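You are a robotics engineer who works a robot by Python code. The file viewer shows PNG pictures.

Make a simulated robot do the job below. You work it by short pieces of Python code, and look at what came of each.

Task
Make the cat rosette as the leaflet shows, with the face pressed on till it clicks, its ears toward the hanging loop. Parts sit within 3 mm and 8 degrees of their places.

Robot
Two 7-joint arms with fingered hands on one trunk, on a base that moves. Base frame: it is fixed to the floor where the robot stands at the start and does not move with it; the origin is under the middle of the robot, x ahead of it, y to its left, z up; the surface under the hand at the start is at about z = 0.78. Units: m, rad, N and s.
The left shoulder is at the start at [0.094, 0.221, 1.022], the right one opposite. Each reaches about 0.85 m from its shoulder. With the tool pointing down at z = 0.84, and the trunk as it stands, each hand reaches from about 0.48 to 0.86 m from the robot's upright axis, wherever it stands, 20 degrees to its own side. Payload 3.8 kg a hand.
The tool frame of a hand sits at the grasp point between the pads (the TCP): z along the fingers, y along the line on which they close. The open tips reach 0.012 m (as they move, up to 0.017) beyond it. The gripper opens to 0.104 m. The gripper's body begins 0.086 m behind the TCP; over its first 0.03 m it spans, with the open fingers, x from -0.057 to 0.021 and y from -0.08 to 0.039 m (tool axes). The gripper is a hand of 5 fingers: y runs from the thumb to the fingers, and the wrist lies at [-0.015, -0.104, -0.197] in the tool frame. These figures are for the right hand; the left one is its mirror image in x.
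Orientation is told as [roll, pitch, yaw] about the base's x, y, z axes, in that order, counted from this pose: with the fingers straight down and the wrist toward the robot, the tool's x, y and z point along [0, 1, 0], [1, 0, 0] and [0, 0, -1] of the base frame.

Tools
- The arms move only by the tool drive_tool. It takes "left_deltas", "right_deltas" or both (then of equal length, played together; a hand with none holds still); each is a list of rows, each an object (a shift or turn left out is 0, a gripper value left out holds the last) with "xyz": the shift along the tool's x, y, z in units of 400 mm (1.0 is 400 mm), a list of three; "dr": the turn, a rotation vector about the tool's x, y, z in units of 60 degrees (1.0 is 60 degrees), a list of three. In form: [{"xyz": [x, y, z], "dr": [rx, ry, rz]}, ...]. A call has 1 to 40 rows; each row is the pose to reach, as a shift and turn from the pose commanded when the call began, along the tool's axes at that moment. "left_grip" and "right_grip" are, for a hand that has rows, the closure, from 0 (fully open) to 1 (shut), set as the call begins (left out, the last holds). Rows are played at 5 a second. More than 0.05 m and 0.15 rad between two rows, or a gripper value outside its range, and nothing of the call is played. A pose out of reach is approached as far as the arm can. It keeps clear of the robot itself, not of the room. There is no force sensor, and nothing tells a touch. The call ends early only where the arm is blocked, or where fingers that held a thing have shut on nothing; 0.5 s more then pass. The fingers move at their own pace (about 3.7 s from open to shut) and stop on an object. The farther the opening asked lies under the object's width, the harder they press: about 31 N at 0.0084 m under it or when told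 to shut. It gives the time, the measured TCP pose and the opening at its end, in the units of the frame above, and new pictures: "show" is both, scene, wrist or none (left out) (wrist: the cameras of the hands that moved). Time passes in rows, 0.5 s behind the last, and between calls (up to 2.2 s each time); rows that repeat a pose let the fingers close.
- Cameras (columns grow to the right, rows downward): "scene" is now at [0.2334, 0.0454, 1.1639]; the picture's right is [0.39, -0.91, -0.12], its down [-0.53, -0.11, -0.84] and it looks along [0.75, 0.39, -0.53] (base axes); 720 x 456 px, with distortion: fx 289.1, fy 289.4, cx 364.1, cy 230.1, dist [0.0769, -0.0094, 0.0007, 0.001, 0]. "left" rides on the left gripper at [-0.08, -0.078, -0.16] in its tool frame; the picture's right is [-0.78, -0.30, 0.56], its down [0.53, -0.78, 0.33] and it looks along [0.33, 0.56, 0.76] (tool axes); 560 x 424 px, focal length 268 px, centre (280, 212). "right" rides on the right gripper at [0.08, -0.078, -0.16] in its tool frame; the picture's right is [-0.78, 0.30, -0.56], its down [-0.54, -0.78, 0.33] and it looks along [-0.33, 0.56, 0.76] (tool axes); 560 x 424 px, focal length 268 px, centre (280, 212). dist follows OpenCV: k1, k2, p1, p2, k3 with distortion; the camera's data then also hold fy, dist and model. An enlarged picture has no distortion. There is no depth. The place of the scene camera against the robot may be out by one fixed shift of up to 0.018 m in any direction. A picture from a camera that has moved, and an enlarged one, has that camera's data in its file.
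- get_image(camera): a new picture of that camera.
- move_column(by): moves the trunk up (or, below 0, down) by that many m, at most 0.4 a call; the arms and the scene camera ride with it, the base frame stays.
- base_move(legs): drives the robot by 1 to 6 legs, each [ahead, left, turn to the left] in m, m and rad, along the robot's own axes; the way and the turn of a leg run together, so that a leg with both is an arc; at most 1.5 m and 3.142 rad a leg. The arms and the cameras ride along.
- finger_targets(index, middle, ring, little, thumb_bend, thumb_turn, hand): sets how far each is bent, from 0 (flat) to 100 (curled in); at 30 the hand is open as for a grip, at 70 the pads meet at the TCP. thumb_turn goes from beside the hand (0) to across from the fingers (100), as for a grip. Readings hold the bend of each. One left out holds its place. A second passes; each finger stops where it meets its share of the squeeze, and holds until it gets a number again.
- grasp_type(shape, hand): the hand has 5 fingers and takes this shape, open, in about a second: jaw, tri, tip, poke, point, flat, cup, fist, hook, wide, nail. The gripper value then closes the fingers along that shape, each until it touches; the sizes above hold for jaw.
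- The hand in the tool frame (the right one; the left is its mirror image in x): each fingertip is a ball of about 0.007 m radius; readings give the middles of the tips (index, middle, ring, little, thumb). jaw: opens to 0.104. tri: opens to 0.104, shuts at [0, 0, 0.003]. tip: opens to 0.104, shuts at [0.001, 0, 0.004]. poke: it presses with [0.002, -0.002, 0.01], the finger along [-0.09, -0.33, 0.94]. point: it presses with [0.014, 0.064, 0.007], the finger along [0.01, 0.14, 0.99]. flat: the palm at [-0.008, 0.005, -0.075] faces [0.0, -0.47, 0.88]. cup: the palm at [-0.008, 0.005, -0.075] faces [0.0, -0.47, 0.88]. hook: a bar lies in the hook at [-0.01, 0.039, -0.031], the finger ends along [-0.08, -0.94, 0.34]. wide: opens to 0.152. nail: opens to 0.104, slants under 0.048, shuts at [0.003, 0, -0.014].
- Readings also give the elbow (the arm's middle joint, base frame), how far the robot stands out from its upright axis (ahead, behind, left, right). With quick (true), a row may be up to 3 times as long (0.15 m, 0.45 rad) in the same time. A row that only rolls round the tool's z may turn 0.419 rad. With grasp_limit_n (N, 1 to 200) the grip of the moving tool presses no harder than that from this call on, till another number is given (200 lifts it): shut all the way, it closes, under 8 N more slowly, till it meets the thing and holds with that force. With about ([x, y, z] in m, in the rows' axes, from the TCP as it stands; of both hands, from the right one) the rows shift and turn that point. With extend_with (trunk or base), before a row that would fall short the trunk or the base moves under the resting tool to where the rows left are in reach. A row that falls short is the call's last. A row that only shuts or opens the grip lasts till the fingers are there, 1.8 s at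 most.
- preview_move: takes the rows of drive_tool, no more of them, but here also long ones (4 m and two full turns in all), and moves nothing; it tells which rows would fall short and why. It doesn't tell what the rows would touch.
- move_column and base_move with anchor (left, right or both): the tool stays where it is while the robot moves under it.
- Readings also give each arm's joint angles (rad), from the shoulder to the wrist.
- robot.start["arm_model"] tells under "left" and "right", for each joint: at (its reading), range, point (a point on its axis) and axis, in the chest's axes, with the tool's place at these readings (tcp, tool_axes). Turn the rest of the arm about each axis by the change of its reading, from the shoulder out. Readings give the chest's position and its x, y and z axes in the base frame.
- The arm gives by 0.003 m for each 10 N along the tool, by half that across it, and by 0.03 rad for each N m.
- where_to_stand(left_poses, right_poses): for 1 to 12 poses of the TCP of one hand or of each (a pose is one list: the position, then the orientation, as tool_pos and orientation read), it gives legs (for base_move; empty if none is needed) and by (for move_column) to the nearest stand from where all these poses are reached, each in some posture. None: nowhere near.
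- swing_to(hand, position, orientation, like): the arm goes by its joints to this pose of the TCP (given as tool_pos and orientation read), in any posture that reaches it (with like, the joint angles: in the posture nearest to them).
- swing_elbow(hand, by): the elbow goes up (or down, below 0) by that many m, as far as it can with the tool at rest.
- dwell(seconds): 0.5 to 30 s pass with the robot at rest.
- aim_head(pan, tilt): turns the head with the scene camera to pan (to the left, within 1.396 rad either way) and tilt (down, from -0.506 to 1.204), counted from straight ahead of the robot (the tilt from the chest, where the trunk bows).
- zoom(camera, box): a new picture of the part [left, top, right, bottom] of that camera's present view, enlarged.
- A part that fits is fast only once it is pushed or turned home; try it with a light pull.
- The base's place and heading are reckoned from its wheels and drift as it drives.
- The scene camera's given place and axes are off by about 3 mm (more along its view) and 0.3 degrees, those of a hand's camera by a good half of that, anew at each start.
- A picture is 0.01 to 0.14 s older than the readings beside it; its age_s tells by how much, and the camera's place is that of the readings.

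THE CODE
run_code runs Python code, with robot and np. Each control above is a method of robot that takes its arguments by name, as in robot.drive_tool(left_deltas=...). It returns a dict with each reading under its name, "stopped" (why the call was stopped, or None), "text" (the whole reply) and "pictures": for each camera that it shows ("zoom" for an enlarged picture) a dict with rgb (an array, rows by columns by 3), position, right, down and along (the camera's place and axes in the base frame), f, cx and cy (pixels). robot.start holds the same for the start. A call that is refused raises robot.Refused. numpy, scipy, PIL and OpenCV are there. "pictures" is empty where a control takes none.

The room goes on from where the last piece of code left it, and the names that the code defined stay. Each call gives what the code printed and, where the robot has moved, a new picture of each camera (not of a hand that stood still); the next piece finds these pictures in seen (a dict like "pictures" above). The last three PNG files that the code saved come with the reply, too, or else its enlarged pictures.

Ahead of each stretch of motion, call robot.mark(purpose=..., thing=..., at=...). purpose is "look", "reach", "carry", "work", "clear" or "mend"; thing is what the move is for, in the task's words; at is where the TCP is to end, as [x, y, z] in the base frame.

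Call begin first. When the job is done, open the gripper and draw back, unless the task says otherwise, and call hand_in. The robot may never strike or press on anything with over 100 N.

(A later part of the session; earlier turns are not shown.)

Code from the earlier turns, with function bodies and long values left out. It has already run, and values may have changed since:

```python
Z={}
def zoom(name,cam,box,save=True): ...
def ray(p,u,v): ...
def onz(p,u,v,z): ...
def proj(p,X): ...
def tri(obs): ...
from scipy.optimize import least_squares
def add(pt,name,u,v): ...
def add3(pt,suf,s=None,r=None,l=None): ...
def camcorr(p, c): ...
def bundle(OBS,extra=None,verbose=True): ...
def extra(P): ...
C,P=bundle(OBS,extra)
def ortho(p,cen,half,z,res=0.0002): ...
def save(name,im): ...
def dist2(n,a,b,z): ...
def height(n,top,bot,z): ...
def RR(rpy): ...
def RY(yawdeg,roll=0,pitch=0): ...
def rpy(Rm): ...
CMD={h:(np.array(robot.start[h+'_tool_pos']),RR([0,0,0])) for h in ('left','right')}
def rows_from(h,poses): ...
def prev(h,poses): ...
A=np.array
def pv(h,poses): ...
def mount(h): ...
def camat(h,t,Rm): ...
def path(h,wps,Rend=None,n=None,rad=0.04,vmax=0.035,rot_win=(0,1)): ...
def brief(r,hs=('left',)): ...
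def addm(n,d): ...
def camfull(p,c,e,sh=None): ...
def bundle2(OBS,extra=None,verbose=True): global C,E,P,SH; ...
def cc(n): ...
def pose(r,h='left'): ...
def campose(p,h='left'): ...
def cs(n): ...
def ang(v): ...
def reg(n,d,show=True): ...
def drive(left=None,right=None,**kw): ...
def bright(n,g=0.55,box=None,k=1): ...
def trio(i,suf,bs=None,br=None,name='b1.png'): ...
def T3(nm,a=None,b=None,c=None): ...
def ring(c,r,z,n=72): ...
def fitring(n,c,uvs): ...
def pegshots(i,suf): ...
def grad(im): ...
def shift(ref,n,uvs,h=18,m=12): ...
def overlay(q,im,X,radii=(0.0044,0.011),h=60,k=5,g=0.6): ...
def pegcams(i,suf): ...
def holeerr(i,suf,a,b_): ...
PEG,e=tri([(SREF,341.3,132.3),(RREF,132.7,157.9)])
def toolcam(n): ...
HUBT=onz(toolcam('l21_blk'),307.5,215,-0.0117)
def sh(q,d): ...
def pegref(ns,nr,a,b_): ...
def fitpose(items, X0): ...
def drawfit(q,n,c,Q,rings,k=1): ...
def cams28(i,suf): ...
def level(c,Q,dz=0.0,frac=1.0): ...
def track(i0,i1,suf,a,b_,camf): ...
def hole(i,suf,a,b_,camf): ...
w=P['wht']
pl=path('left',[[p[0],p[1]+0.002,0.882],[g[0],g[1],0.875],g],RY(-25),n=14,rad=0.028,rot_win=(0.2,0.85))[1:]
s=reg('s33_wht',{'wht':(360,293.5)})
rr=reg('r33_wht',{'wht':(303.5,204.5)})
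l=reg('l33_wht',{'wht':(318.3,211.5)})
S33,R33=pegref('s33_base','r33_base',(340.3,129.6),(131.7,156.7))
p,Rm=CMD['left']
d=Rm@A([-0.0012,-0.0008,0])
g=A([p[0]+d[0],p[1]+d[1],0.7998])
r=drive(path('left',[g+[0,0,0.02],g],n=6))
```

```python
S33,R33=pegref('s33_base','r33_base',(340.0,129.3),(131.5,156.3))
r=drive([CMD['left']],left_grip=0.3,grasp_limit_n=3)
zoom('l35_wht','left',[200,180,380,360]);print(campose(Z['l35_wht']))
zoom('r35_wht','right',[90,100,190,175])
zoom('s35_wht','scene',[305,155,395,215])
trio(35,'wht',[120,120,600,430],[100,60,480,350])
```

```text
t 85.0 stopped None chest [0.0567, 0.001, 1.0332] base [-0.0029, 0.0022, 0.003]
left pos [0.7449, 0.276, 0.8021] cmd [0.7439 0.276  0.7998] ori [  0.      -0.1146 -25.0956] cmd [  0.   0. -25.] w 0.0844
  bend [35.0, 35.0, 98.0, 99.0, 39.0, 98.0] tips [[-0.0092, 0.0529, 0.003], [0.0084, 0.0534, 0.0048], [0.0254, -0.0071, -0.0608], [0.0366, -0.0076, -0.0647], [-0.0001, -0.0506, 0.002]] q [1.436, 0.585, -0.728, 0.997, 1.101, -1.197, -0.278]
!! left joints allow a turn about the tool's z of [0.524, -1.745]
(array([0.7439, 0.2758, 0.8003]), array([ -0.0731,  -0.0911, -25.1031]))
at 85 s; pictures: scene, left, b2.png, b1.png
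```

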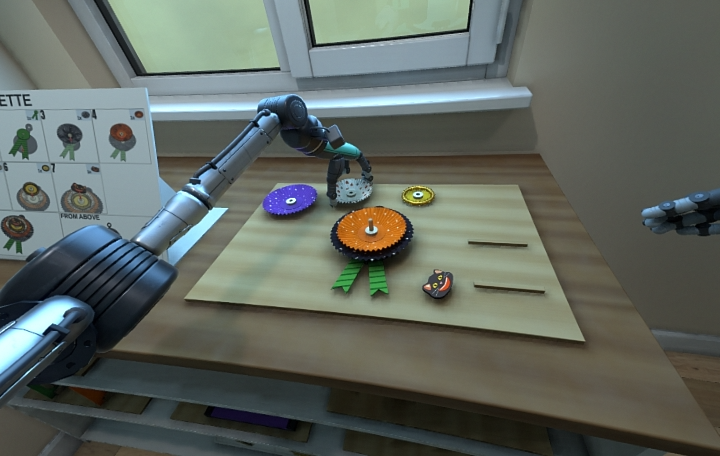

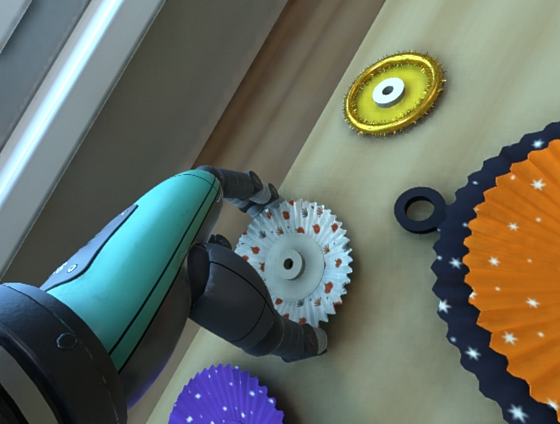

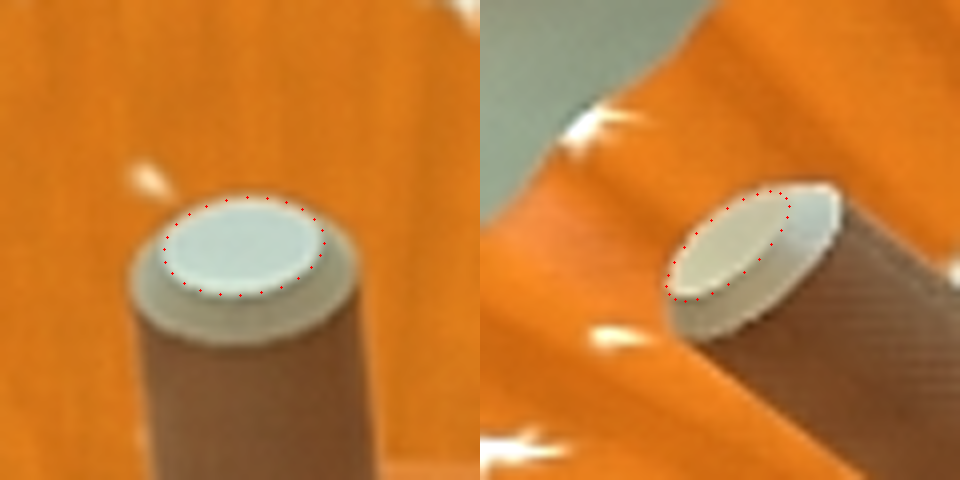

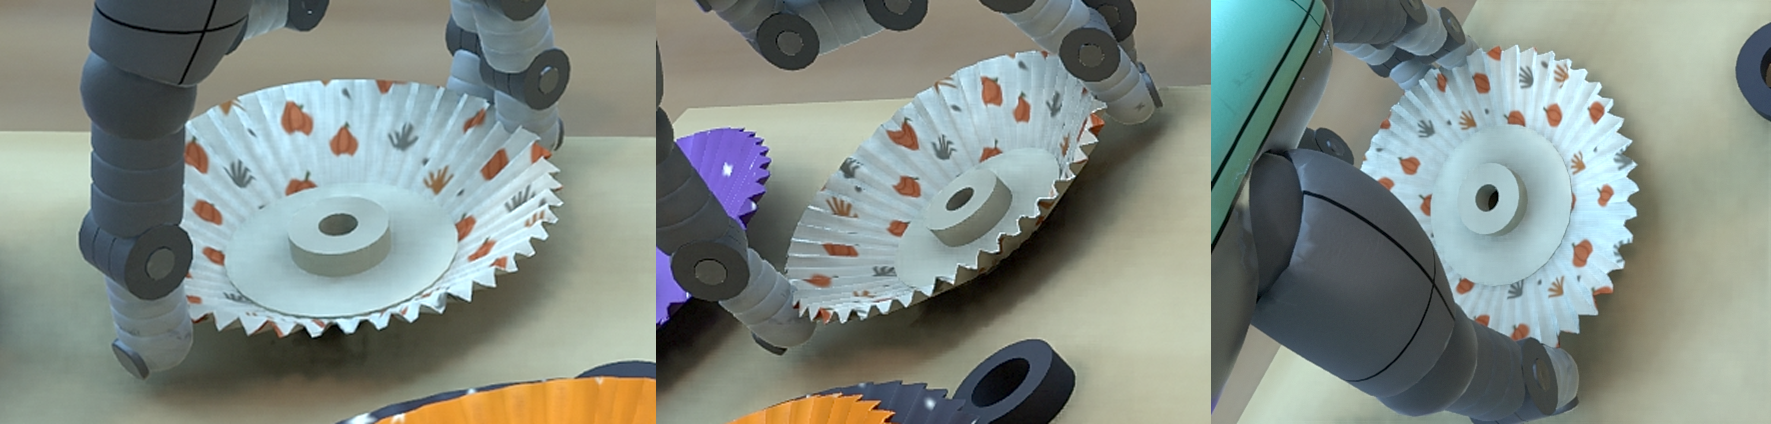

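```python
h=onz(toolcam('l35_wht'),275.5,197,0.0035);print(h)
p,Rm=CMD['left']
d=Rm@A([HUBT[0]-h[0],HUBT[1]-h[1],0])
tgt=A([0.6107+d[0],0.1866+d[1],0.8555]);print(tgt)
robot.mark(purpose='carry',thing='white frill',at=[float(tgt[0]),float(tgt[1]),0.83])
r=drive(path('left',[[p[0],p[1],0.874],tgt+[0.002,0.001,0.018],tgt],n=18,rad=0.03))
def pegshots(i,suf):
    zoom(f'l{i}_{suf}','left',[200,180,380,360]);print(campose(Z[f'l{i}_{suf}']))
    zoom(f'r{i}_{suf}','right',[80,148,175,230])
    zoom(f's{i}_{suf}','scene',[335,198,412,272])
pegshots(36,'wht')
```

```text
[0.0009 0.0041 0.0035]
[0.6058 0.1841 0.8555]
t 89.1 stopped None chest [0.0565, 0.001, 1.0335] base [-0.0029, 0.0022, 0.003]
left pos [0.606, 0.1852, 0.857] cmd [0.6058 0.1841 0.8555] ori [  0.      -0.1146 -25.0956] cmd [  0.   0. -25.] w 0.085
  bend [35.0, 35.0, 98.0, 100.0, 39.0, 98.0] tips [[-0.0092, 0.0529, 0.003], [0.0084, 0.0534, 0.0048], [0.0254, -0.0071, -0.0608], [0.0364, -0.0078, -0.0669], [0.0008, -0.0511, 0.0026]] q [1.248, 0.833, -0.691, 1.836, 1.059, -1.405, 0.278]
!! left joints allow a turn about the tool's z of [2.094, -3.142]
(array([0.6049, 0.1847, 0.8555]), array([  0.0778,  -0.0799, -25.1526]))
at 89 s; pictures: scene, left, 381_zoom.png, 382_zoom.png, 383_zoom.png
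```

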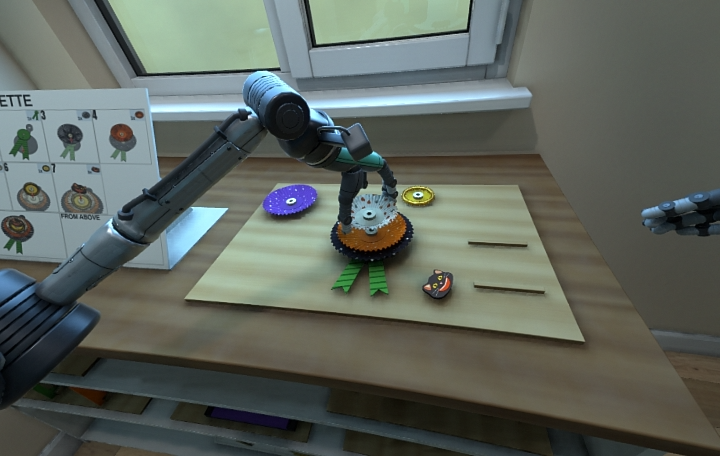

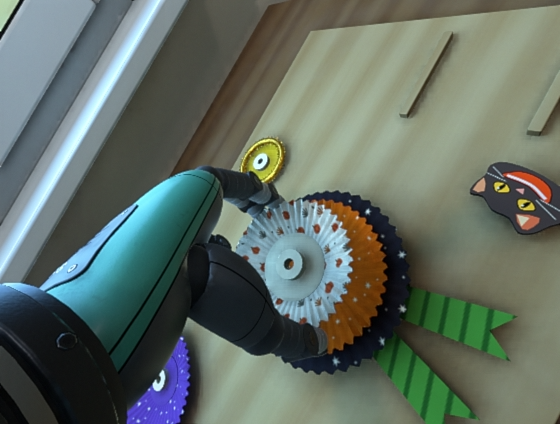

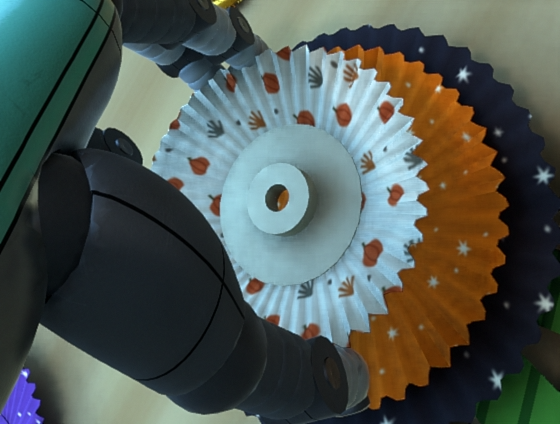

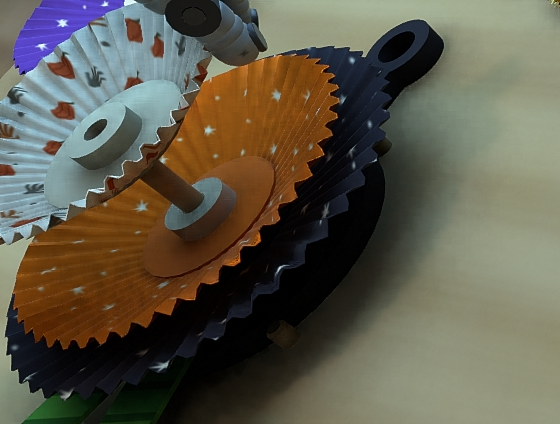

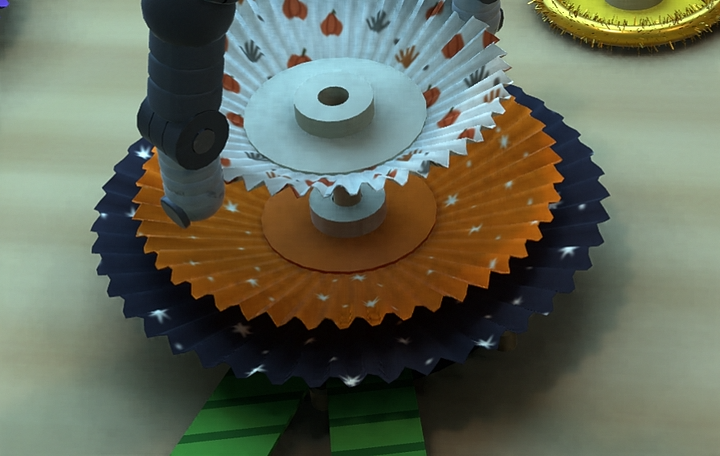

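```python
def cams33(i,suf):
    return sh(S33,shift('s33_base',f's{i}_{suf}',[(158,313),(351,378),(486,339),(569,248),(256,367)])),sh(R33,shift('r33_base',f'r{i}_{suf}',[(398,46),(322,211),(158,367),(282,334)]))
s,rr=cams33(36,'wht')
c,Q=fitpose([(s,0,0,[(333.3,96)],3),(rr,0,0,[(95.3,129.7)],3),
 (s,0.0491,0.0058,[(249,190),(301,196),(352,195),(403,185),(447,166),(482,142),(506,113),(513,83),(506,55)],0.4),
 (s,0.0254,-0.006,[(427,112),(335,175),(243,122),(335,57),(400,154),(275,162)],0.5),
 (rr,0.0491,0.0058,[(30,231),(68,208),(104,181),(141,147),(171,113),(194,81)],0.4),
 (rr,0.0254,-0.006,[(47,190),(160,80),(100,105),(62,152)],0.5)],PEG+[0,0,0.013])
print('top err',(c-PEG)*1000,'bottom err',(c-Q[:,2]*0.0077-PEG)*1000)
RG=[(0.0044,0),(0.011,0),(0.0254,-0.006),(0.0491,0.0058)]
save('b1.png',drawfit(s,'s36_wht',c,Q,RG,3)[:650,600:1600]);save('b2.png',drawfit(rr,'r36_wht',c,Q,RG,3)[:750,:700])
```

```text
s36_wht [[0.83, 2.29, 0.97], [0.44, 2.28, 0.97], [0.51, 2.29, 0.94], [-0.23, 2.65, 0.97], [0.9, 2.15, 0.97]]
r36_wht [[0.19, 0.15, 0.99], [0.19, 0.19, 0.98], [0.23, 0.08, 0.97], [0.16, 0.06, 0.97]]
c [0.6086 0.1828 0.8517] normal [-0.0384  0.0163  0.9991] tilt 2.3915565404119183 res [ 0.1 -1.  -0.   0.9 -0.8 -0.9  0.1  1.2  1.5  2.1  2.3  0.7 -1.7 -0.1
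  1.4  0.9  0.5  1.6 -0.3 -1.4 -1.6 -1.4 -1.  -0.6  0.1 -0.7 -0.   2.2
 -0.1]
top err [-0.2629  0.903  12.4775] bottom err [0.033  0.7777 4.7842]
at 89 s; pictures: b1.png, b2.png
```

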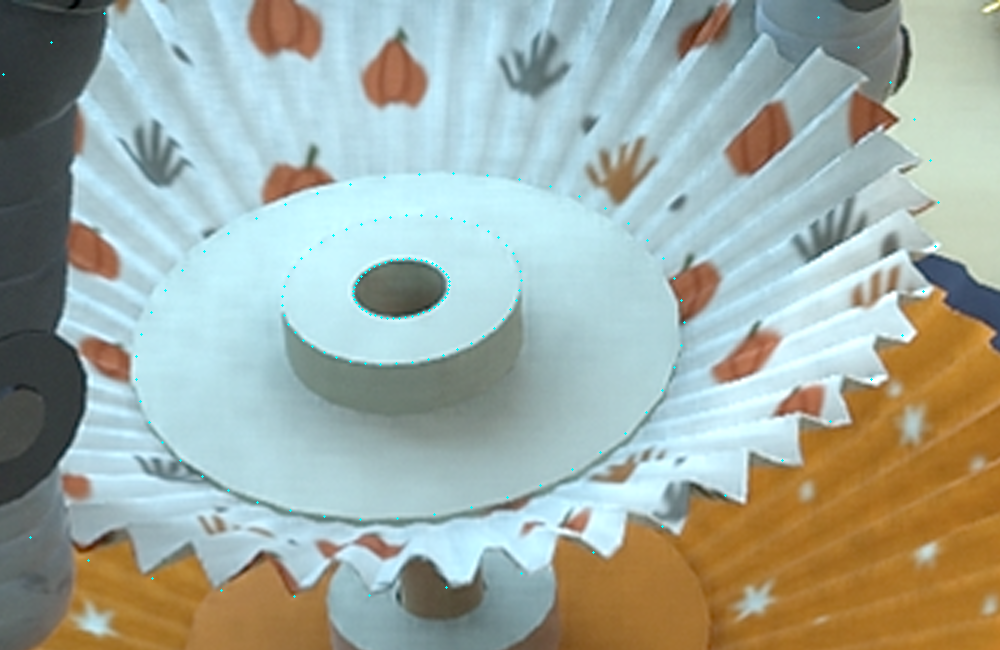

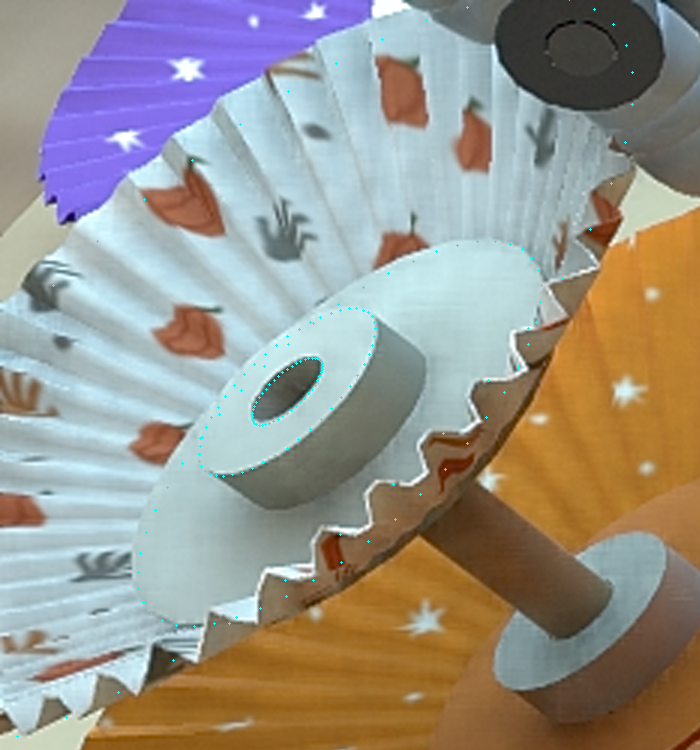

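```python
p,Rm=CMD['left'];d=A([0.0001,-0.0009,0])
r=drive([(p+d+[0,0,-z],Rm) for z in (0.001,0.004,0.007,0.010,0.013)])
pegshots(37,'wht')
trio(37,'wht',[130,20,580,330],[0,30,340,330])
```

```text
t 90.4 stopped None chest [0.0566, 0.001, 1.0335] base [-0.0029, 0.0022, 0.003]
left pos [0.6044, 0.1825, 0.8417] cmd [0.6059 0.1832 0.8425] ori [  0.      -0.1146 -25.0956] cmd [  0.   0. -25.] w 0.0854
  bend [36.0, 35.0, 99.0, 100.0, 38.0, 98.0] tips [[-0.0088, 0.0517, 0.003], [0.0084, 0.0534, 0.0048], [0.025, -0.0064, -0.0607], [0.0364, -0.0078, -0.0669], [-0.0015, -0.0518, 0.003]] q [1.216, 0.838, -0.698, 1.845, 1.042, -1.377, 0.283]
!! left joints allow a turn about the tool's z of [2.094, -2.967]
(array([0.6049, 0.1824, 0.8408]), array([  0.0415,  -0.0379, -25.1548]))
at 90 s; pictures: scene, left, b1.png
```

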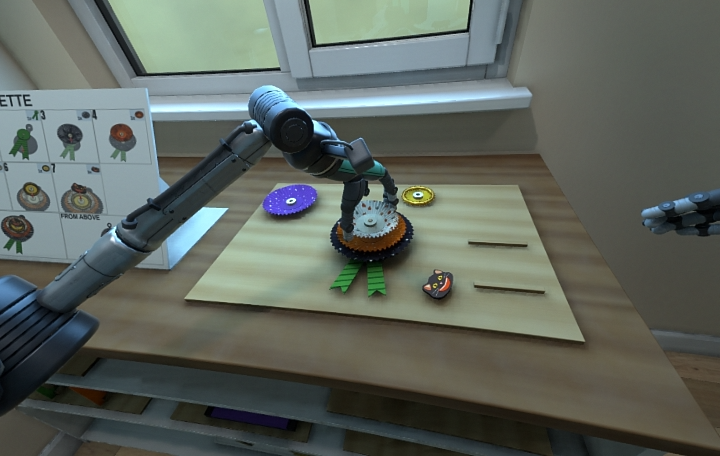

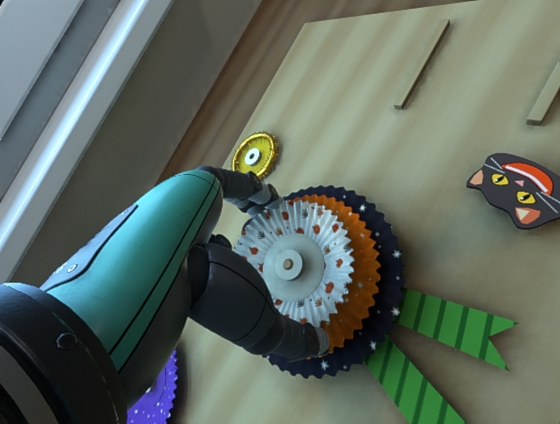

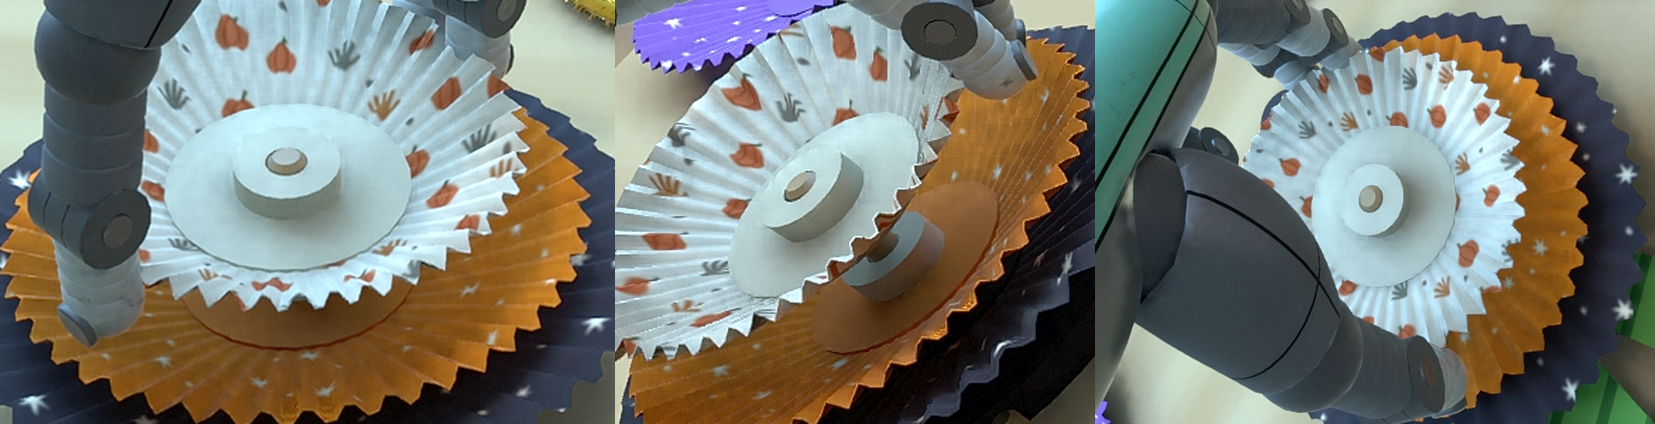

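```python
p,Rm=CMD['left']
r=drive(path('left',[p+[0.0002,0.0004,-0.008]],n=3))
robot.mark(purpose='clear',thing='white frill',at=[float(p[0]),float(p[1]),0.87])
r=drive([CMD['left']],left_grip=0.0)
pegshots(38,'wht')
trio(38,'wht',[130,20,580,330],[0,30,340,330])
```

```text
t 91.5 stopped None chest [0.0565, 0.001, 1.0335] base [-0.0029, 0.0022, 0.003]
left pos [0.6051, 0.1817, 0.8351] cmd [0.6061 0.1836 0.8345] ori [  0.      -0.1146 -25.0956] cmd [  0.   0. -25.] w 0.0854
  bend [36.0, 35.0, 99.0, 100.0, 38.0, 98.0] tips [[-0.0088, 0.0517, 0.003], [0.0084, 0.0534, 0.0048], [0.025, -0.0064, -0.0607], [0.0364, -0.0078, -0.0669], [-0.0015, -0.0518, 0.003]] q [1.201, 0.84, -0.702, 1.845, 1.031, -1.361, 0.283]
!! left joints allow a turn about the tool's z of [2.269, -2.967]
t 93.2 stopped None chest [0.0565, 0.001, 1.0335] base [-0.0029, 0.0022, 0.003]
left pos [0.6051, 0.1816, 0.8351] cmd [0.6061 0.1836 0.8345] ori [  0.      -0.1146 -25.0956] cmd [  0.   0. -25.] w 0.1024
  bend [30.0, 30.0, 96.0, 96.0, 29.0, 97.0] tips [[-0.0093, 0.0588, 0.0028], [0.0098, 0.0584, 0.0044], [0.0254, -0.007, -0.0555], [0.0376, -0.0079, -0.0623], [0.0005, -0.0602, 0.0014]] q [1.201, 0.84, -0.702, 1.845, 1.031, -1.361, 0.283]
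!! left joints allow a turn about the tool's z of [2.269, -2.967]
(array([0.6041, 0.1825, 0.8334]), array([  0.027 ,  -0.136 , -25.1062]))
at 93 s; pictures: scene, left, b1.png
```

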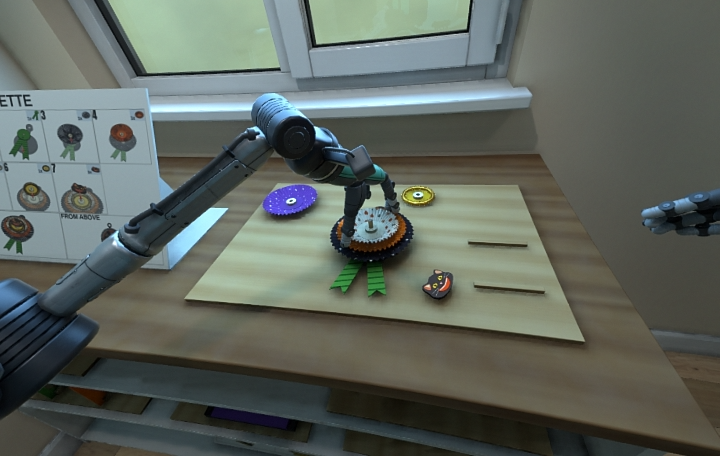

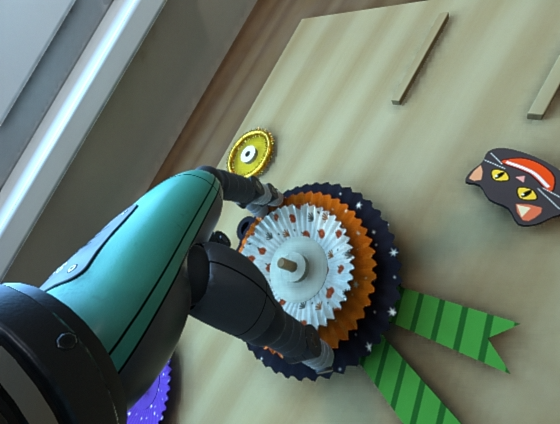

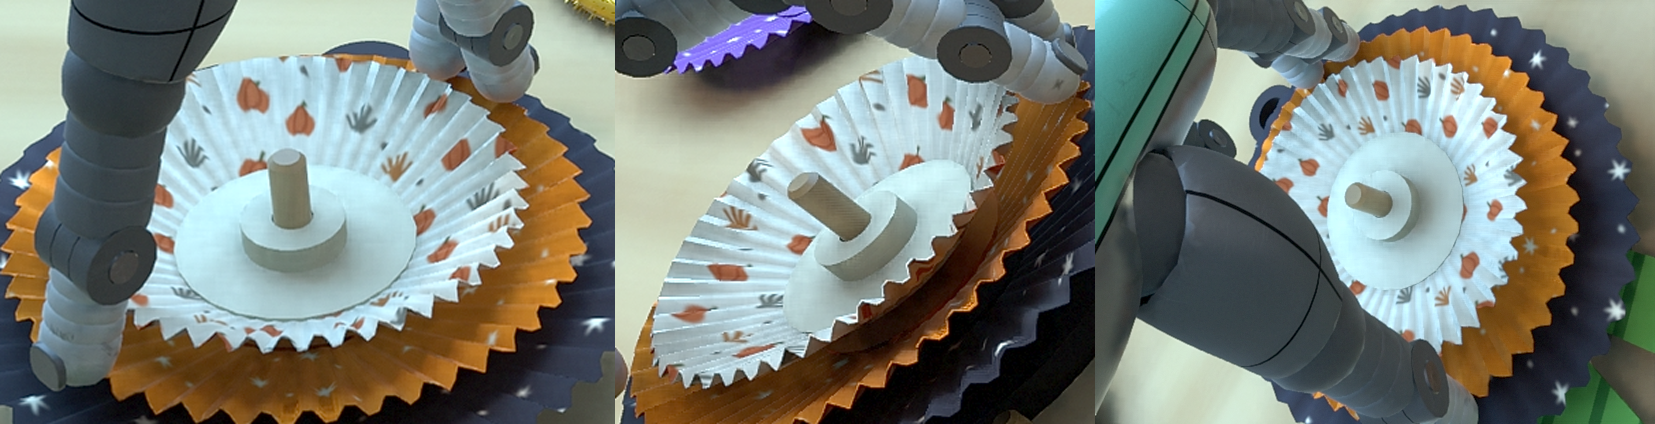

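```python
p,Rm=CMD['left']
w=P['gld'];g=A([w[0]-0.0005,w[1]+0.0005,0.828])
pl=path('left',[[p[0],p[1],0.882],[g[0],g[1],0.872],g],n=13,rad=0.028)
print(pv('left',pl+[(g+[0,0,-0.031],Rm)]))
robot.mark(purpose='reach',thing='gold ring',at=[float(g[0]),float(g[1]),0.799])
r=drive(pl)
zoom('l39_gld','left',[245,205,375,335]);print(campose(Z['l39_gld']))
zoom('r39_gld','right',[160,110,235,166])
zoom('s39_gld','scene',[385,170,455,214])
```

```text
every row is in reach
t 96.3 stopped None chest [0.0565, 0.001, 1.0335] base [-0.0029, 0.0022, 0.003]
left pos [0.7661, 0.1295, 0.8291] cmd [0.7671 0.1285 0.828 ] ori [  0.      -0.1146 -25.0956] cmd [  0.   0. -25.] w 0.1023
  bend [30.0, 30.0, 95.0, 96.0, 29.0, 97.0] tips [[-0.0093, 0.0588, 0.0028], [0.0098, 0.0584, 0.0044], [0.0251, -0.0065, -0.0556], [0.0356, -0.0079, -0.0621], [0.0005, -0.0602, 0.0014]] q [1.557, 0.295, -0.81, 0.897, 0.93, -1.206, -0.054]
!! left joints allow a turn about the tool's z of [0.524, -1.222]
(array([0.7675, 0.1279, 0.8284]), array([ -0.0287,  -0.0692, -25.2611]))
at 96 s; pictures: scene, left, 398_zoom.png, 399_zoom.png, 400_zoom.png
```

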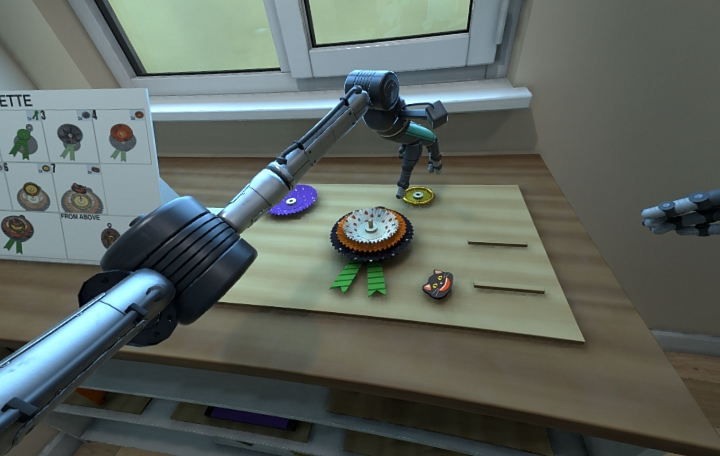

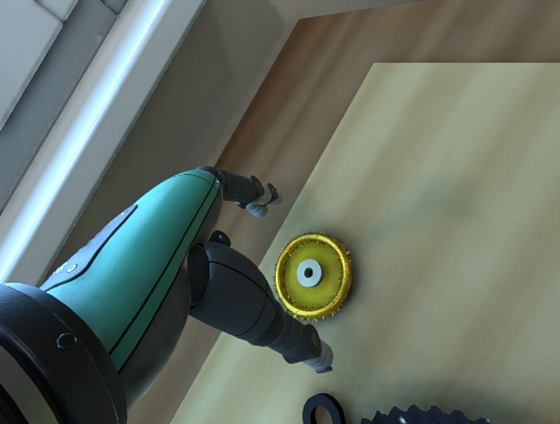

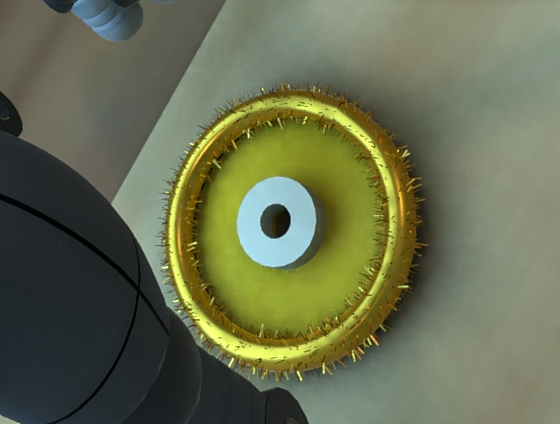

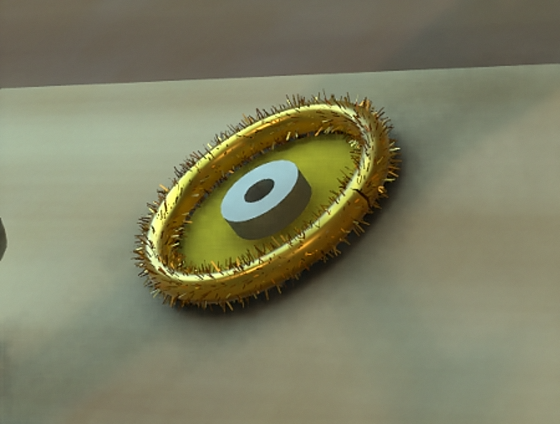

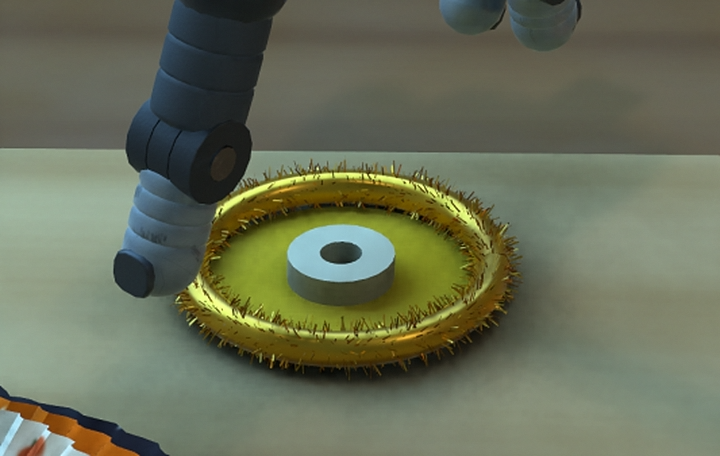

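```python
s=reg('s39_gld',{'gld':(341,252.7)});rr=reg('r39_gld',{'gld':(259,190.5)});l=reg('l39_gld',{'gld':(275.7,221)})
sil=[(s,[(345,171),(340,367),(512,262),(440,191),(260,183),(450,341),(235,346),(345,205),(340,333)]),(l,[(166,230),(417,230),(290,89),(285,372),(198,215),(385,220)]),(rr,[(145,255),(391,150),(235,133),(290,278)])]
def f(x):
    pts=ring(P['gld'],x[0],P['gld'][2]+x[1],1440);out=[]
    for q,uvs in sil:
        for uv in uvs:
            o,d=ray(q,*uv);v=pts-o;out.append((np.linalg.norm(np.cross(v,d),axis=1).min()-x[2])*1000)
    return out
o=least_squares(f,[0.031,-0.003,0.003],x_scale=0.001);print(o.x*1000,np.round(o.fun,1))
hg=onz(toolcam('l39_gld'),275.7,221,0.8287-0.7957);print('hub in tool',hg)
zoom('r39_base','right',[80,148,175,230])
zoom('s39_base','scene',[335,198,412,272])
```

```text
s39_gld res [[1.3, 0.6]]
r39_gld res [[-6.2, -0.1]]
l39_gld res [[-3.2, -5.4]]
[30.6447 -3.2564  3.6741] [ 0.1 -0.1  0.5 -0.4  0.2 -0.7  0.  -0.2 -0.4  0.  -0.   0.2  0.1  0.8
 -0.2 -0.2  0.2  0.2 -0.1]
hub in tool [0.0007 0.0018 0.033 ]
at 96 s; pictures: 402_zoom.png, 403_zoom.png
```

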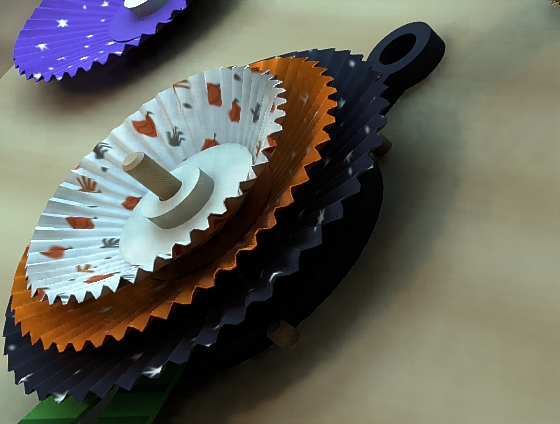

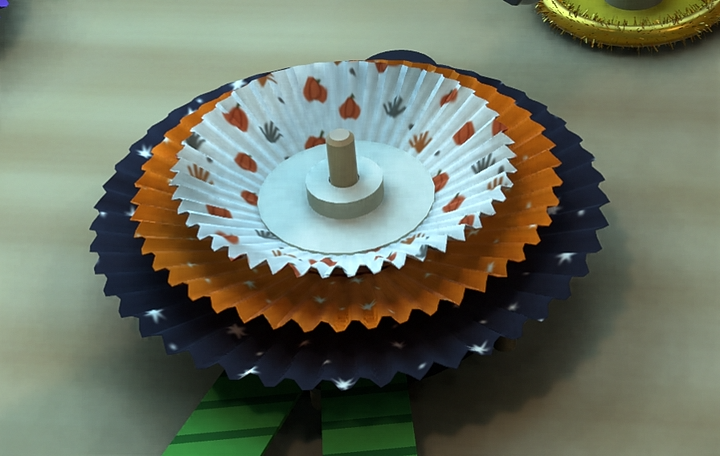

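```python
S39,R39=pegref('s39_base','r39_base',(339,134.3),(129.5,159.3))
print('white hub top',tri([(S39,344,178),(R39,172,190.5)]),PEG)
p,Rm=CMD['left'];d=Rm@A([0.0003,0.0008,0])
g=A([p[0]+d[0],p[1]+d[1],0.7980])
r=drive(path('left',[g],n=6),left_grip=0.2)
print(campose(robot.get_image(camera='left')['pictures']['left']))
if not r['stopped']:
    r=drive([CMD['left']],left_grip=0.55,grasp_limit_n=2.5)
zoom('l40_gld','left',[200,180,380,360]);print(campose(Z['l40_gld']))
zoom('r40_gld','right',[160,110,235,166])
zoom('s40_gld','scene',[385,170,455,214])
trio(40,'gld',[100,60,620,420],[60,30,500,380])
```

```text
white hub top (array([0.6093, 0.1819, 0.8234]), [0.04, 0.04]) [0.6089 0.1819 0.8393]
t 97.7 stopped None chest [0.057, 0.0001, 1.0342] base [-0.0029, 0.0022, 0.003]
left pos [0.7677, 0.1268, 0.7989] cmd [0.768  0.1285 0.798 ] ori [  0.      -0.1146 -25.0956] cmd [  0.   0. -25.] w 0.0836
  bend [38.0, 38.0, 95.0, 96.0, 37.0, 98.0] tips [[-0.0091, 0.0484, 0.0042], [0.0089, 0.0486, 0.0037], [0.0251, -0.0065, -0.0556], [0.0368, -0.0081, -0.0616], [0.0001, -0.0499, 0.0031]] q [1.525, 0.297, -0.846, 0.876, 0.946, -1.141, -0.061]
!! left joints allow a turn about the tool's z of [0.349, -1.222]
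(array([0.7692, 0.1279, 0.798 ]), array([  0.0771,  -0.102 , -25.208 ]))
t 98.8 stopped None chest [0.0568, 0.0001, 1.0342] base [-0.0029, 0.0022, 0.003]
left pos [0.7674, 0.1272, 0.7989] cmd [0.768  0.1285 0.798 ] ori [  0.      -0.2292 -25.0956] cmd [  0.   0. -25.] w 0.068
  bend [45.0, 45.0, 97.0, 98.0, 43.0, 99.0] tips [[-0.009, 0.0404, 0.0037], [0.0093, 0.0406, 0.0043], [0.0251, -0.0075, -0.0585], [0.0376, -0.0078, -0.0649], [-0.0003, -0.043, 0.002]] q [1.525, 0.298, -0.846, 0.88, 0.946, -1.141, -0.059]
!! left joints allow a turn about the tool's z of [0.349, -1.222]
(array([0.7689, 0.1283, 0.7981]), array([  0.0916,  -0.1657, -25.1542]))
at 99 s; pictures: scene, left, b2.png, b1.png
```

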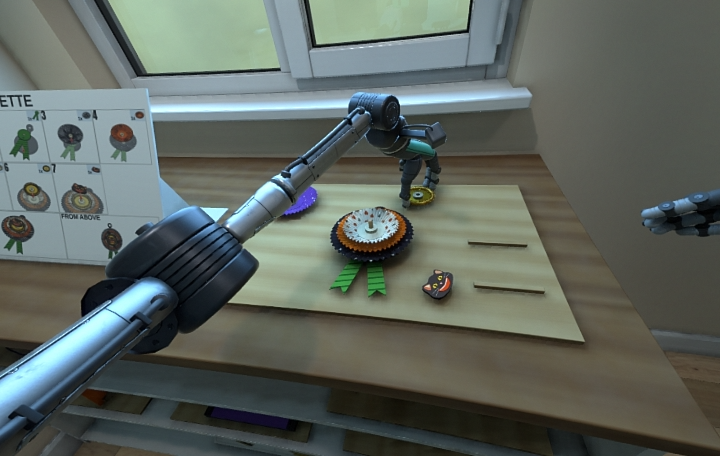

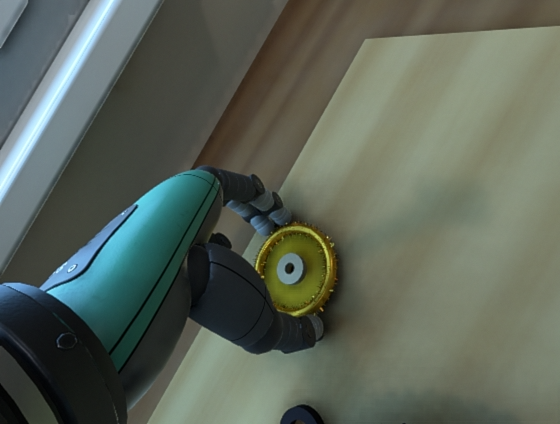

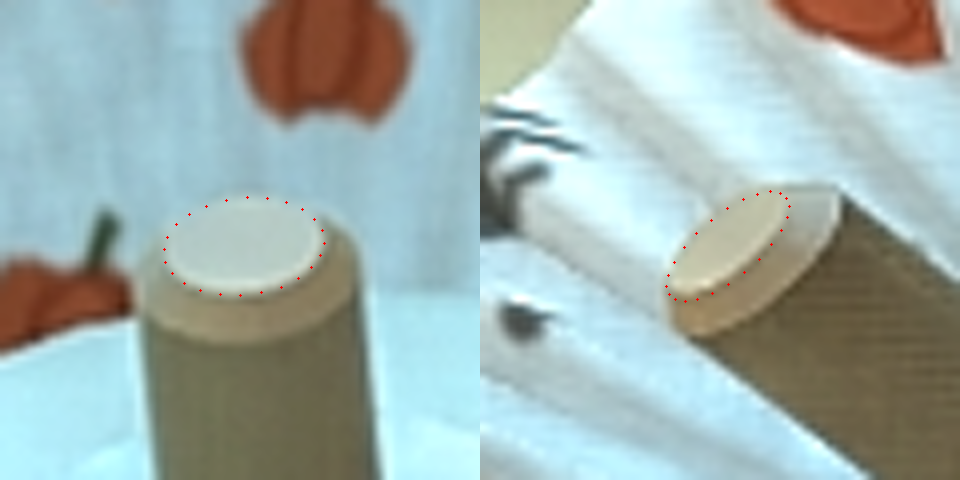

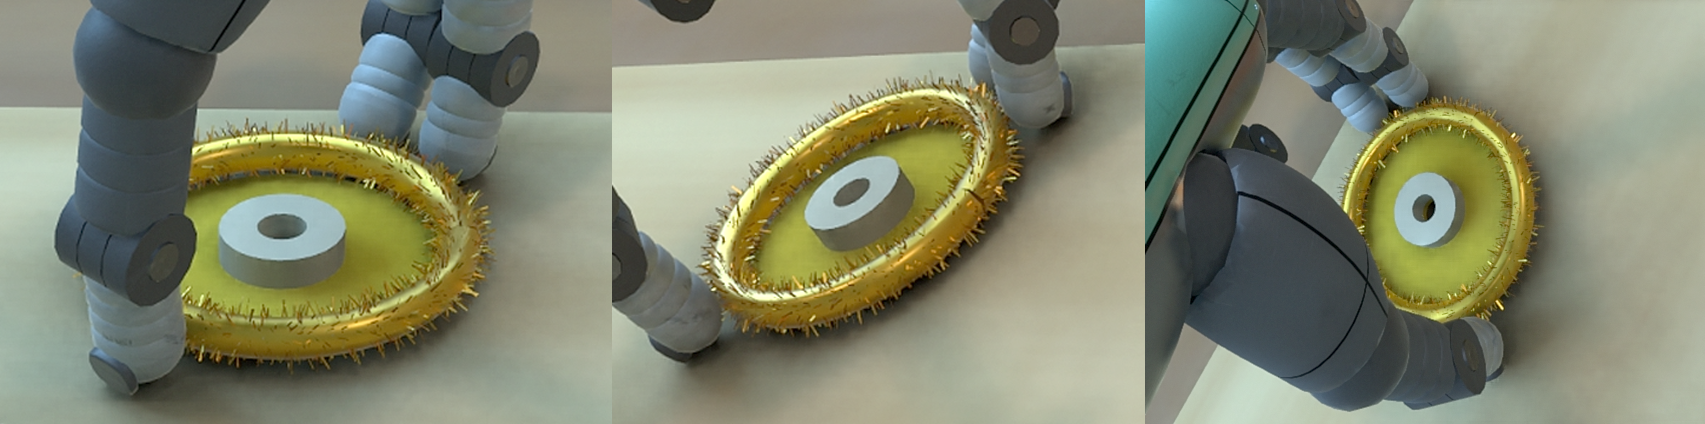

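```python
robot.mark(purpose='carry',thing='gold ring',at=[0.608,0.183,0.838])
p,Rm=CMD['left']
r=drive([(p+[0,0,z],Rm) for z in (0.001,0.004,0.009,0.015,0.02)])
zoom('l41_gld','left',[200,180,380,360]);print(campose(Z['l41_gld']))
zoom('r41_gld','right',[150,100,235,166])
zoom('s41_gld','scene',[385,160,455,214])
trio(41,'gld')
```

```text
t 100.1 stopped None chest [0.057, 0.0001, 1.0342] base [-0.0029, 0.0022, 0.003]
left pos [0.7679, 0.1282, 0.8193] cmd [0.768  0.1285 0.818 ] ori [  0.      -0.1146 -25.0956] cmd [  0.   0. -25.] w 0.0679
  bend [45.0, 44.0, 97.0, 98.0, 43.0, 99.0] tips [[-0.0084, 0.0405, 0.0041], [0.0093, 0.0406, 0.0043], [0.0246, -0.0059, -0.0592], [0.0376, -0.0078, -0.0649], [-0.0003, -0.043, 0.002]] q [1.552, 0.3, -0.838, 0.888, 0.948, -1.176, -0.052]
!! left joints allow a turn about the tool's z of [0.349, -1.222]
(array([0.7676, 0.129 , 0.8174]), array([  0.1119,  -0.0186, -25.1255]))
at 100 s; pictures: scene, left, b1.png
```

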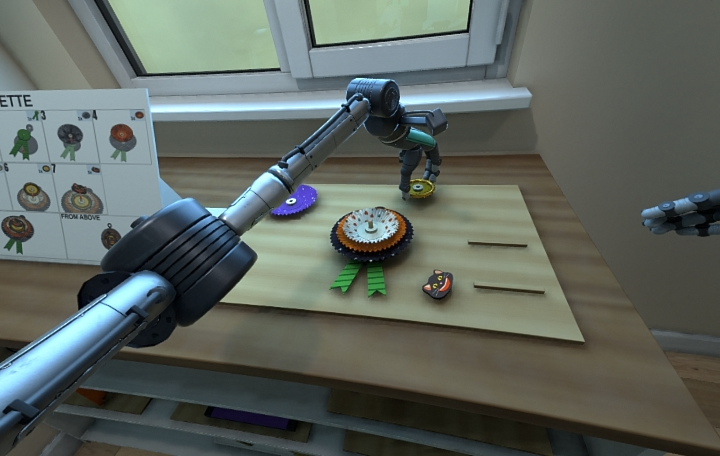

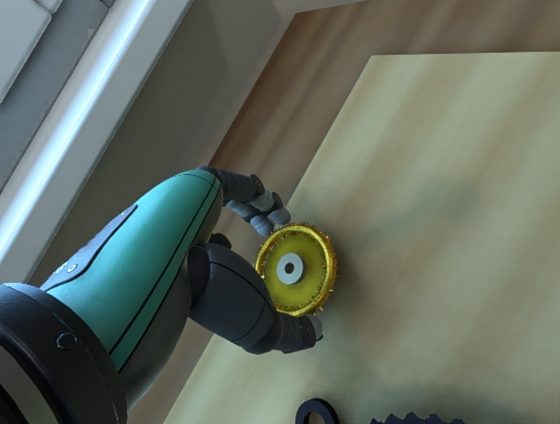

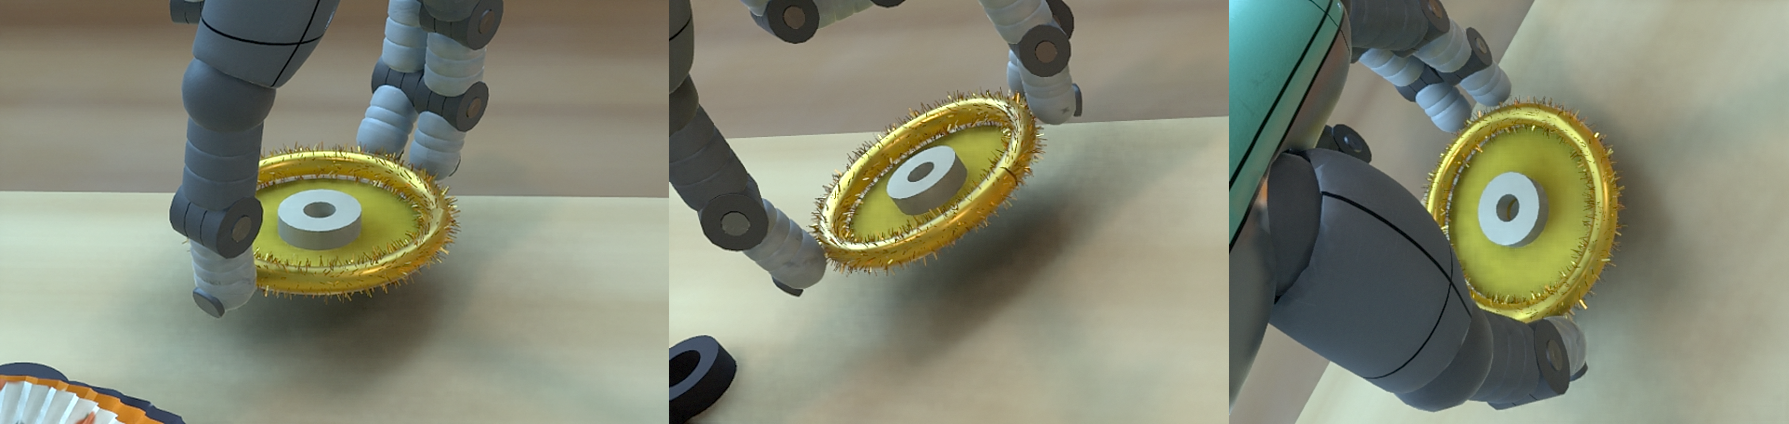

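```python
h=onz(toolcam('l41_gld'),279,208,0.0028);print(h)
p,Rm=CMD['left']
d=Rm@A([HUBT[0]-h[0],HUBT[1]-h[1],0])
tgt=A([0.6107+d[0],0.1863+d[1],0.8530]);print(tgt)
r=drive(path('left',[[p[0]-0.005,p[1]+0.002,0.872],tgt+[0.002,-0.001,0.018],tgt],n=15,rad=0.03))
pegshots(42,'gld')
```

```text
[0.0007 0.     0.0028]
[0.6095 0.1823 0.853 ]
t 103.5 stopped None chest [0.0567, 0.0002, 1.0347] base [-0.0029, 0.0022, 0.003]
left pos [0.6084, 0.182, 0.8541] cmd [0.6095 0.1823 0.853 ] ori [  0.      -0.1146 -25.0956] cmd [  0.   0. -25.] w 0.0679
  bend [45.0, 44.0, 97.0, 98.0, 43.0, 99.0] tips [[-0.0084, 0.0405, 0.0041], [0.0093, 0.0406, 0.0043], [0.0246, -0.0059, -0.0592], [0.0376, -0.0078, -0.0649], [-0.0003, -0.043, 0.002]] q [1.244, 0.817, -0.693, 1.822, 1.045, -1.403, 0.274]
!! left joints allow a turn about the tool's z of [2.094, -2.967]
(array([0.6082, 0.1826, 0.8535]), array([  0.0938,  -0.1209, -25.0377]))
at 104 s; pictures: scene, left, 417_zoom.png, 418_zoom.png, 419_zoom.png
```

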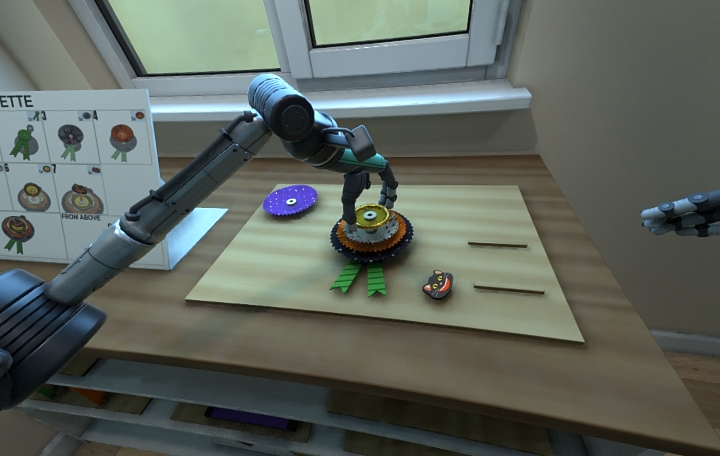

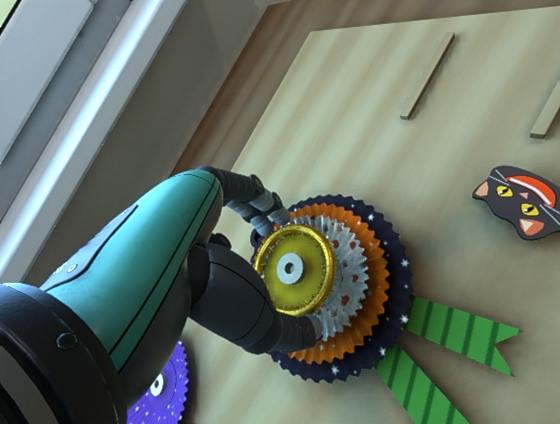

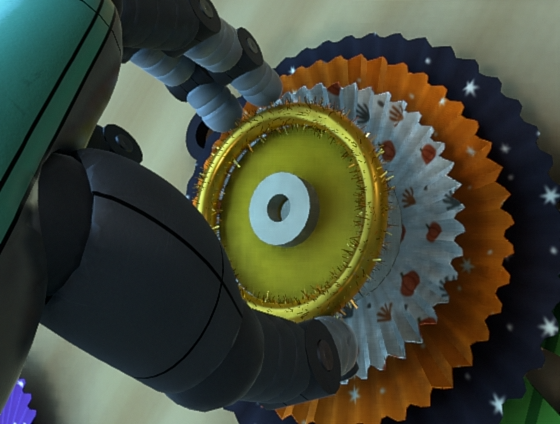

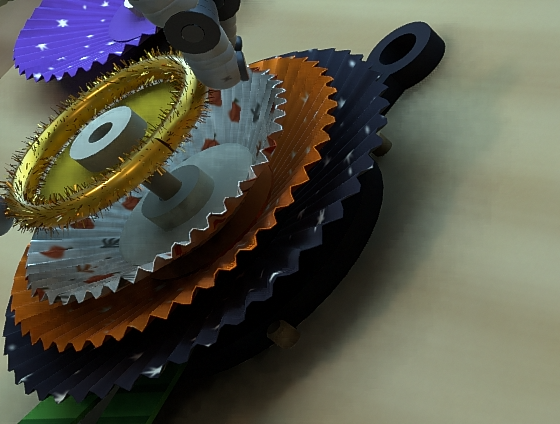

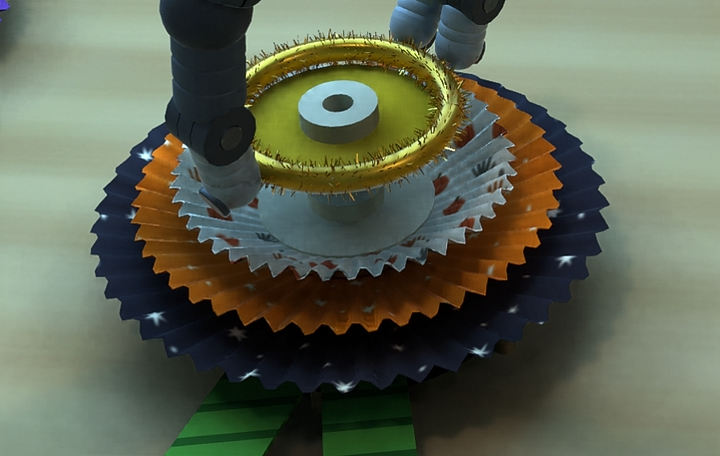

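```python
def cams39(i,suf):
    return sh(S39,shift('s39_base',f's{i}_{suf}',[(155,314),(344,384),(479,349),(566,258),(248,371)])),sh(R39,shift('r39_base',f'r{i}_{suf}',[(398,48),(315,218),(149,374),(282,334)]))
err=hole(42,'gld',(337.5,103),(100.3,132.5),cams39)
```

```text
s42_gld [[0.7, 2.75, 0.98], [0.4, 2.64, 0.97], [0.15, 2.7, 0.96], [-0.08, 2.96, 0.99], [0.19, 2.72, 0.95]]
r42_gld [[-0.01, -0.01, 1.0], [0.13, 0.06, 0.97], [-0.08, -0.12, 0.98], [0.01, -0.01, 0.99]]
hole [0.6098 0.1818 0.8506] [0.18, 0.18] err mm [ 0.8987 -0.1605 11.3597]
at 104 s; pictures: b1.png
```

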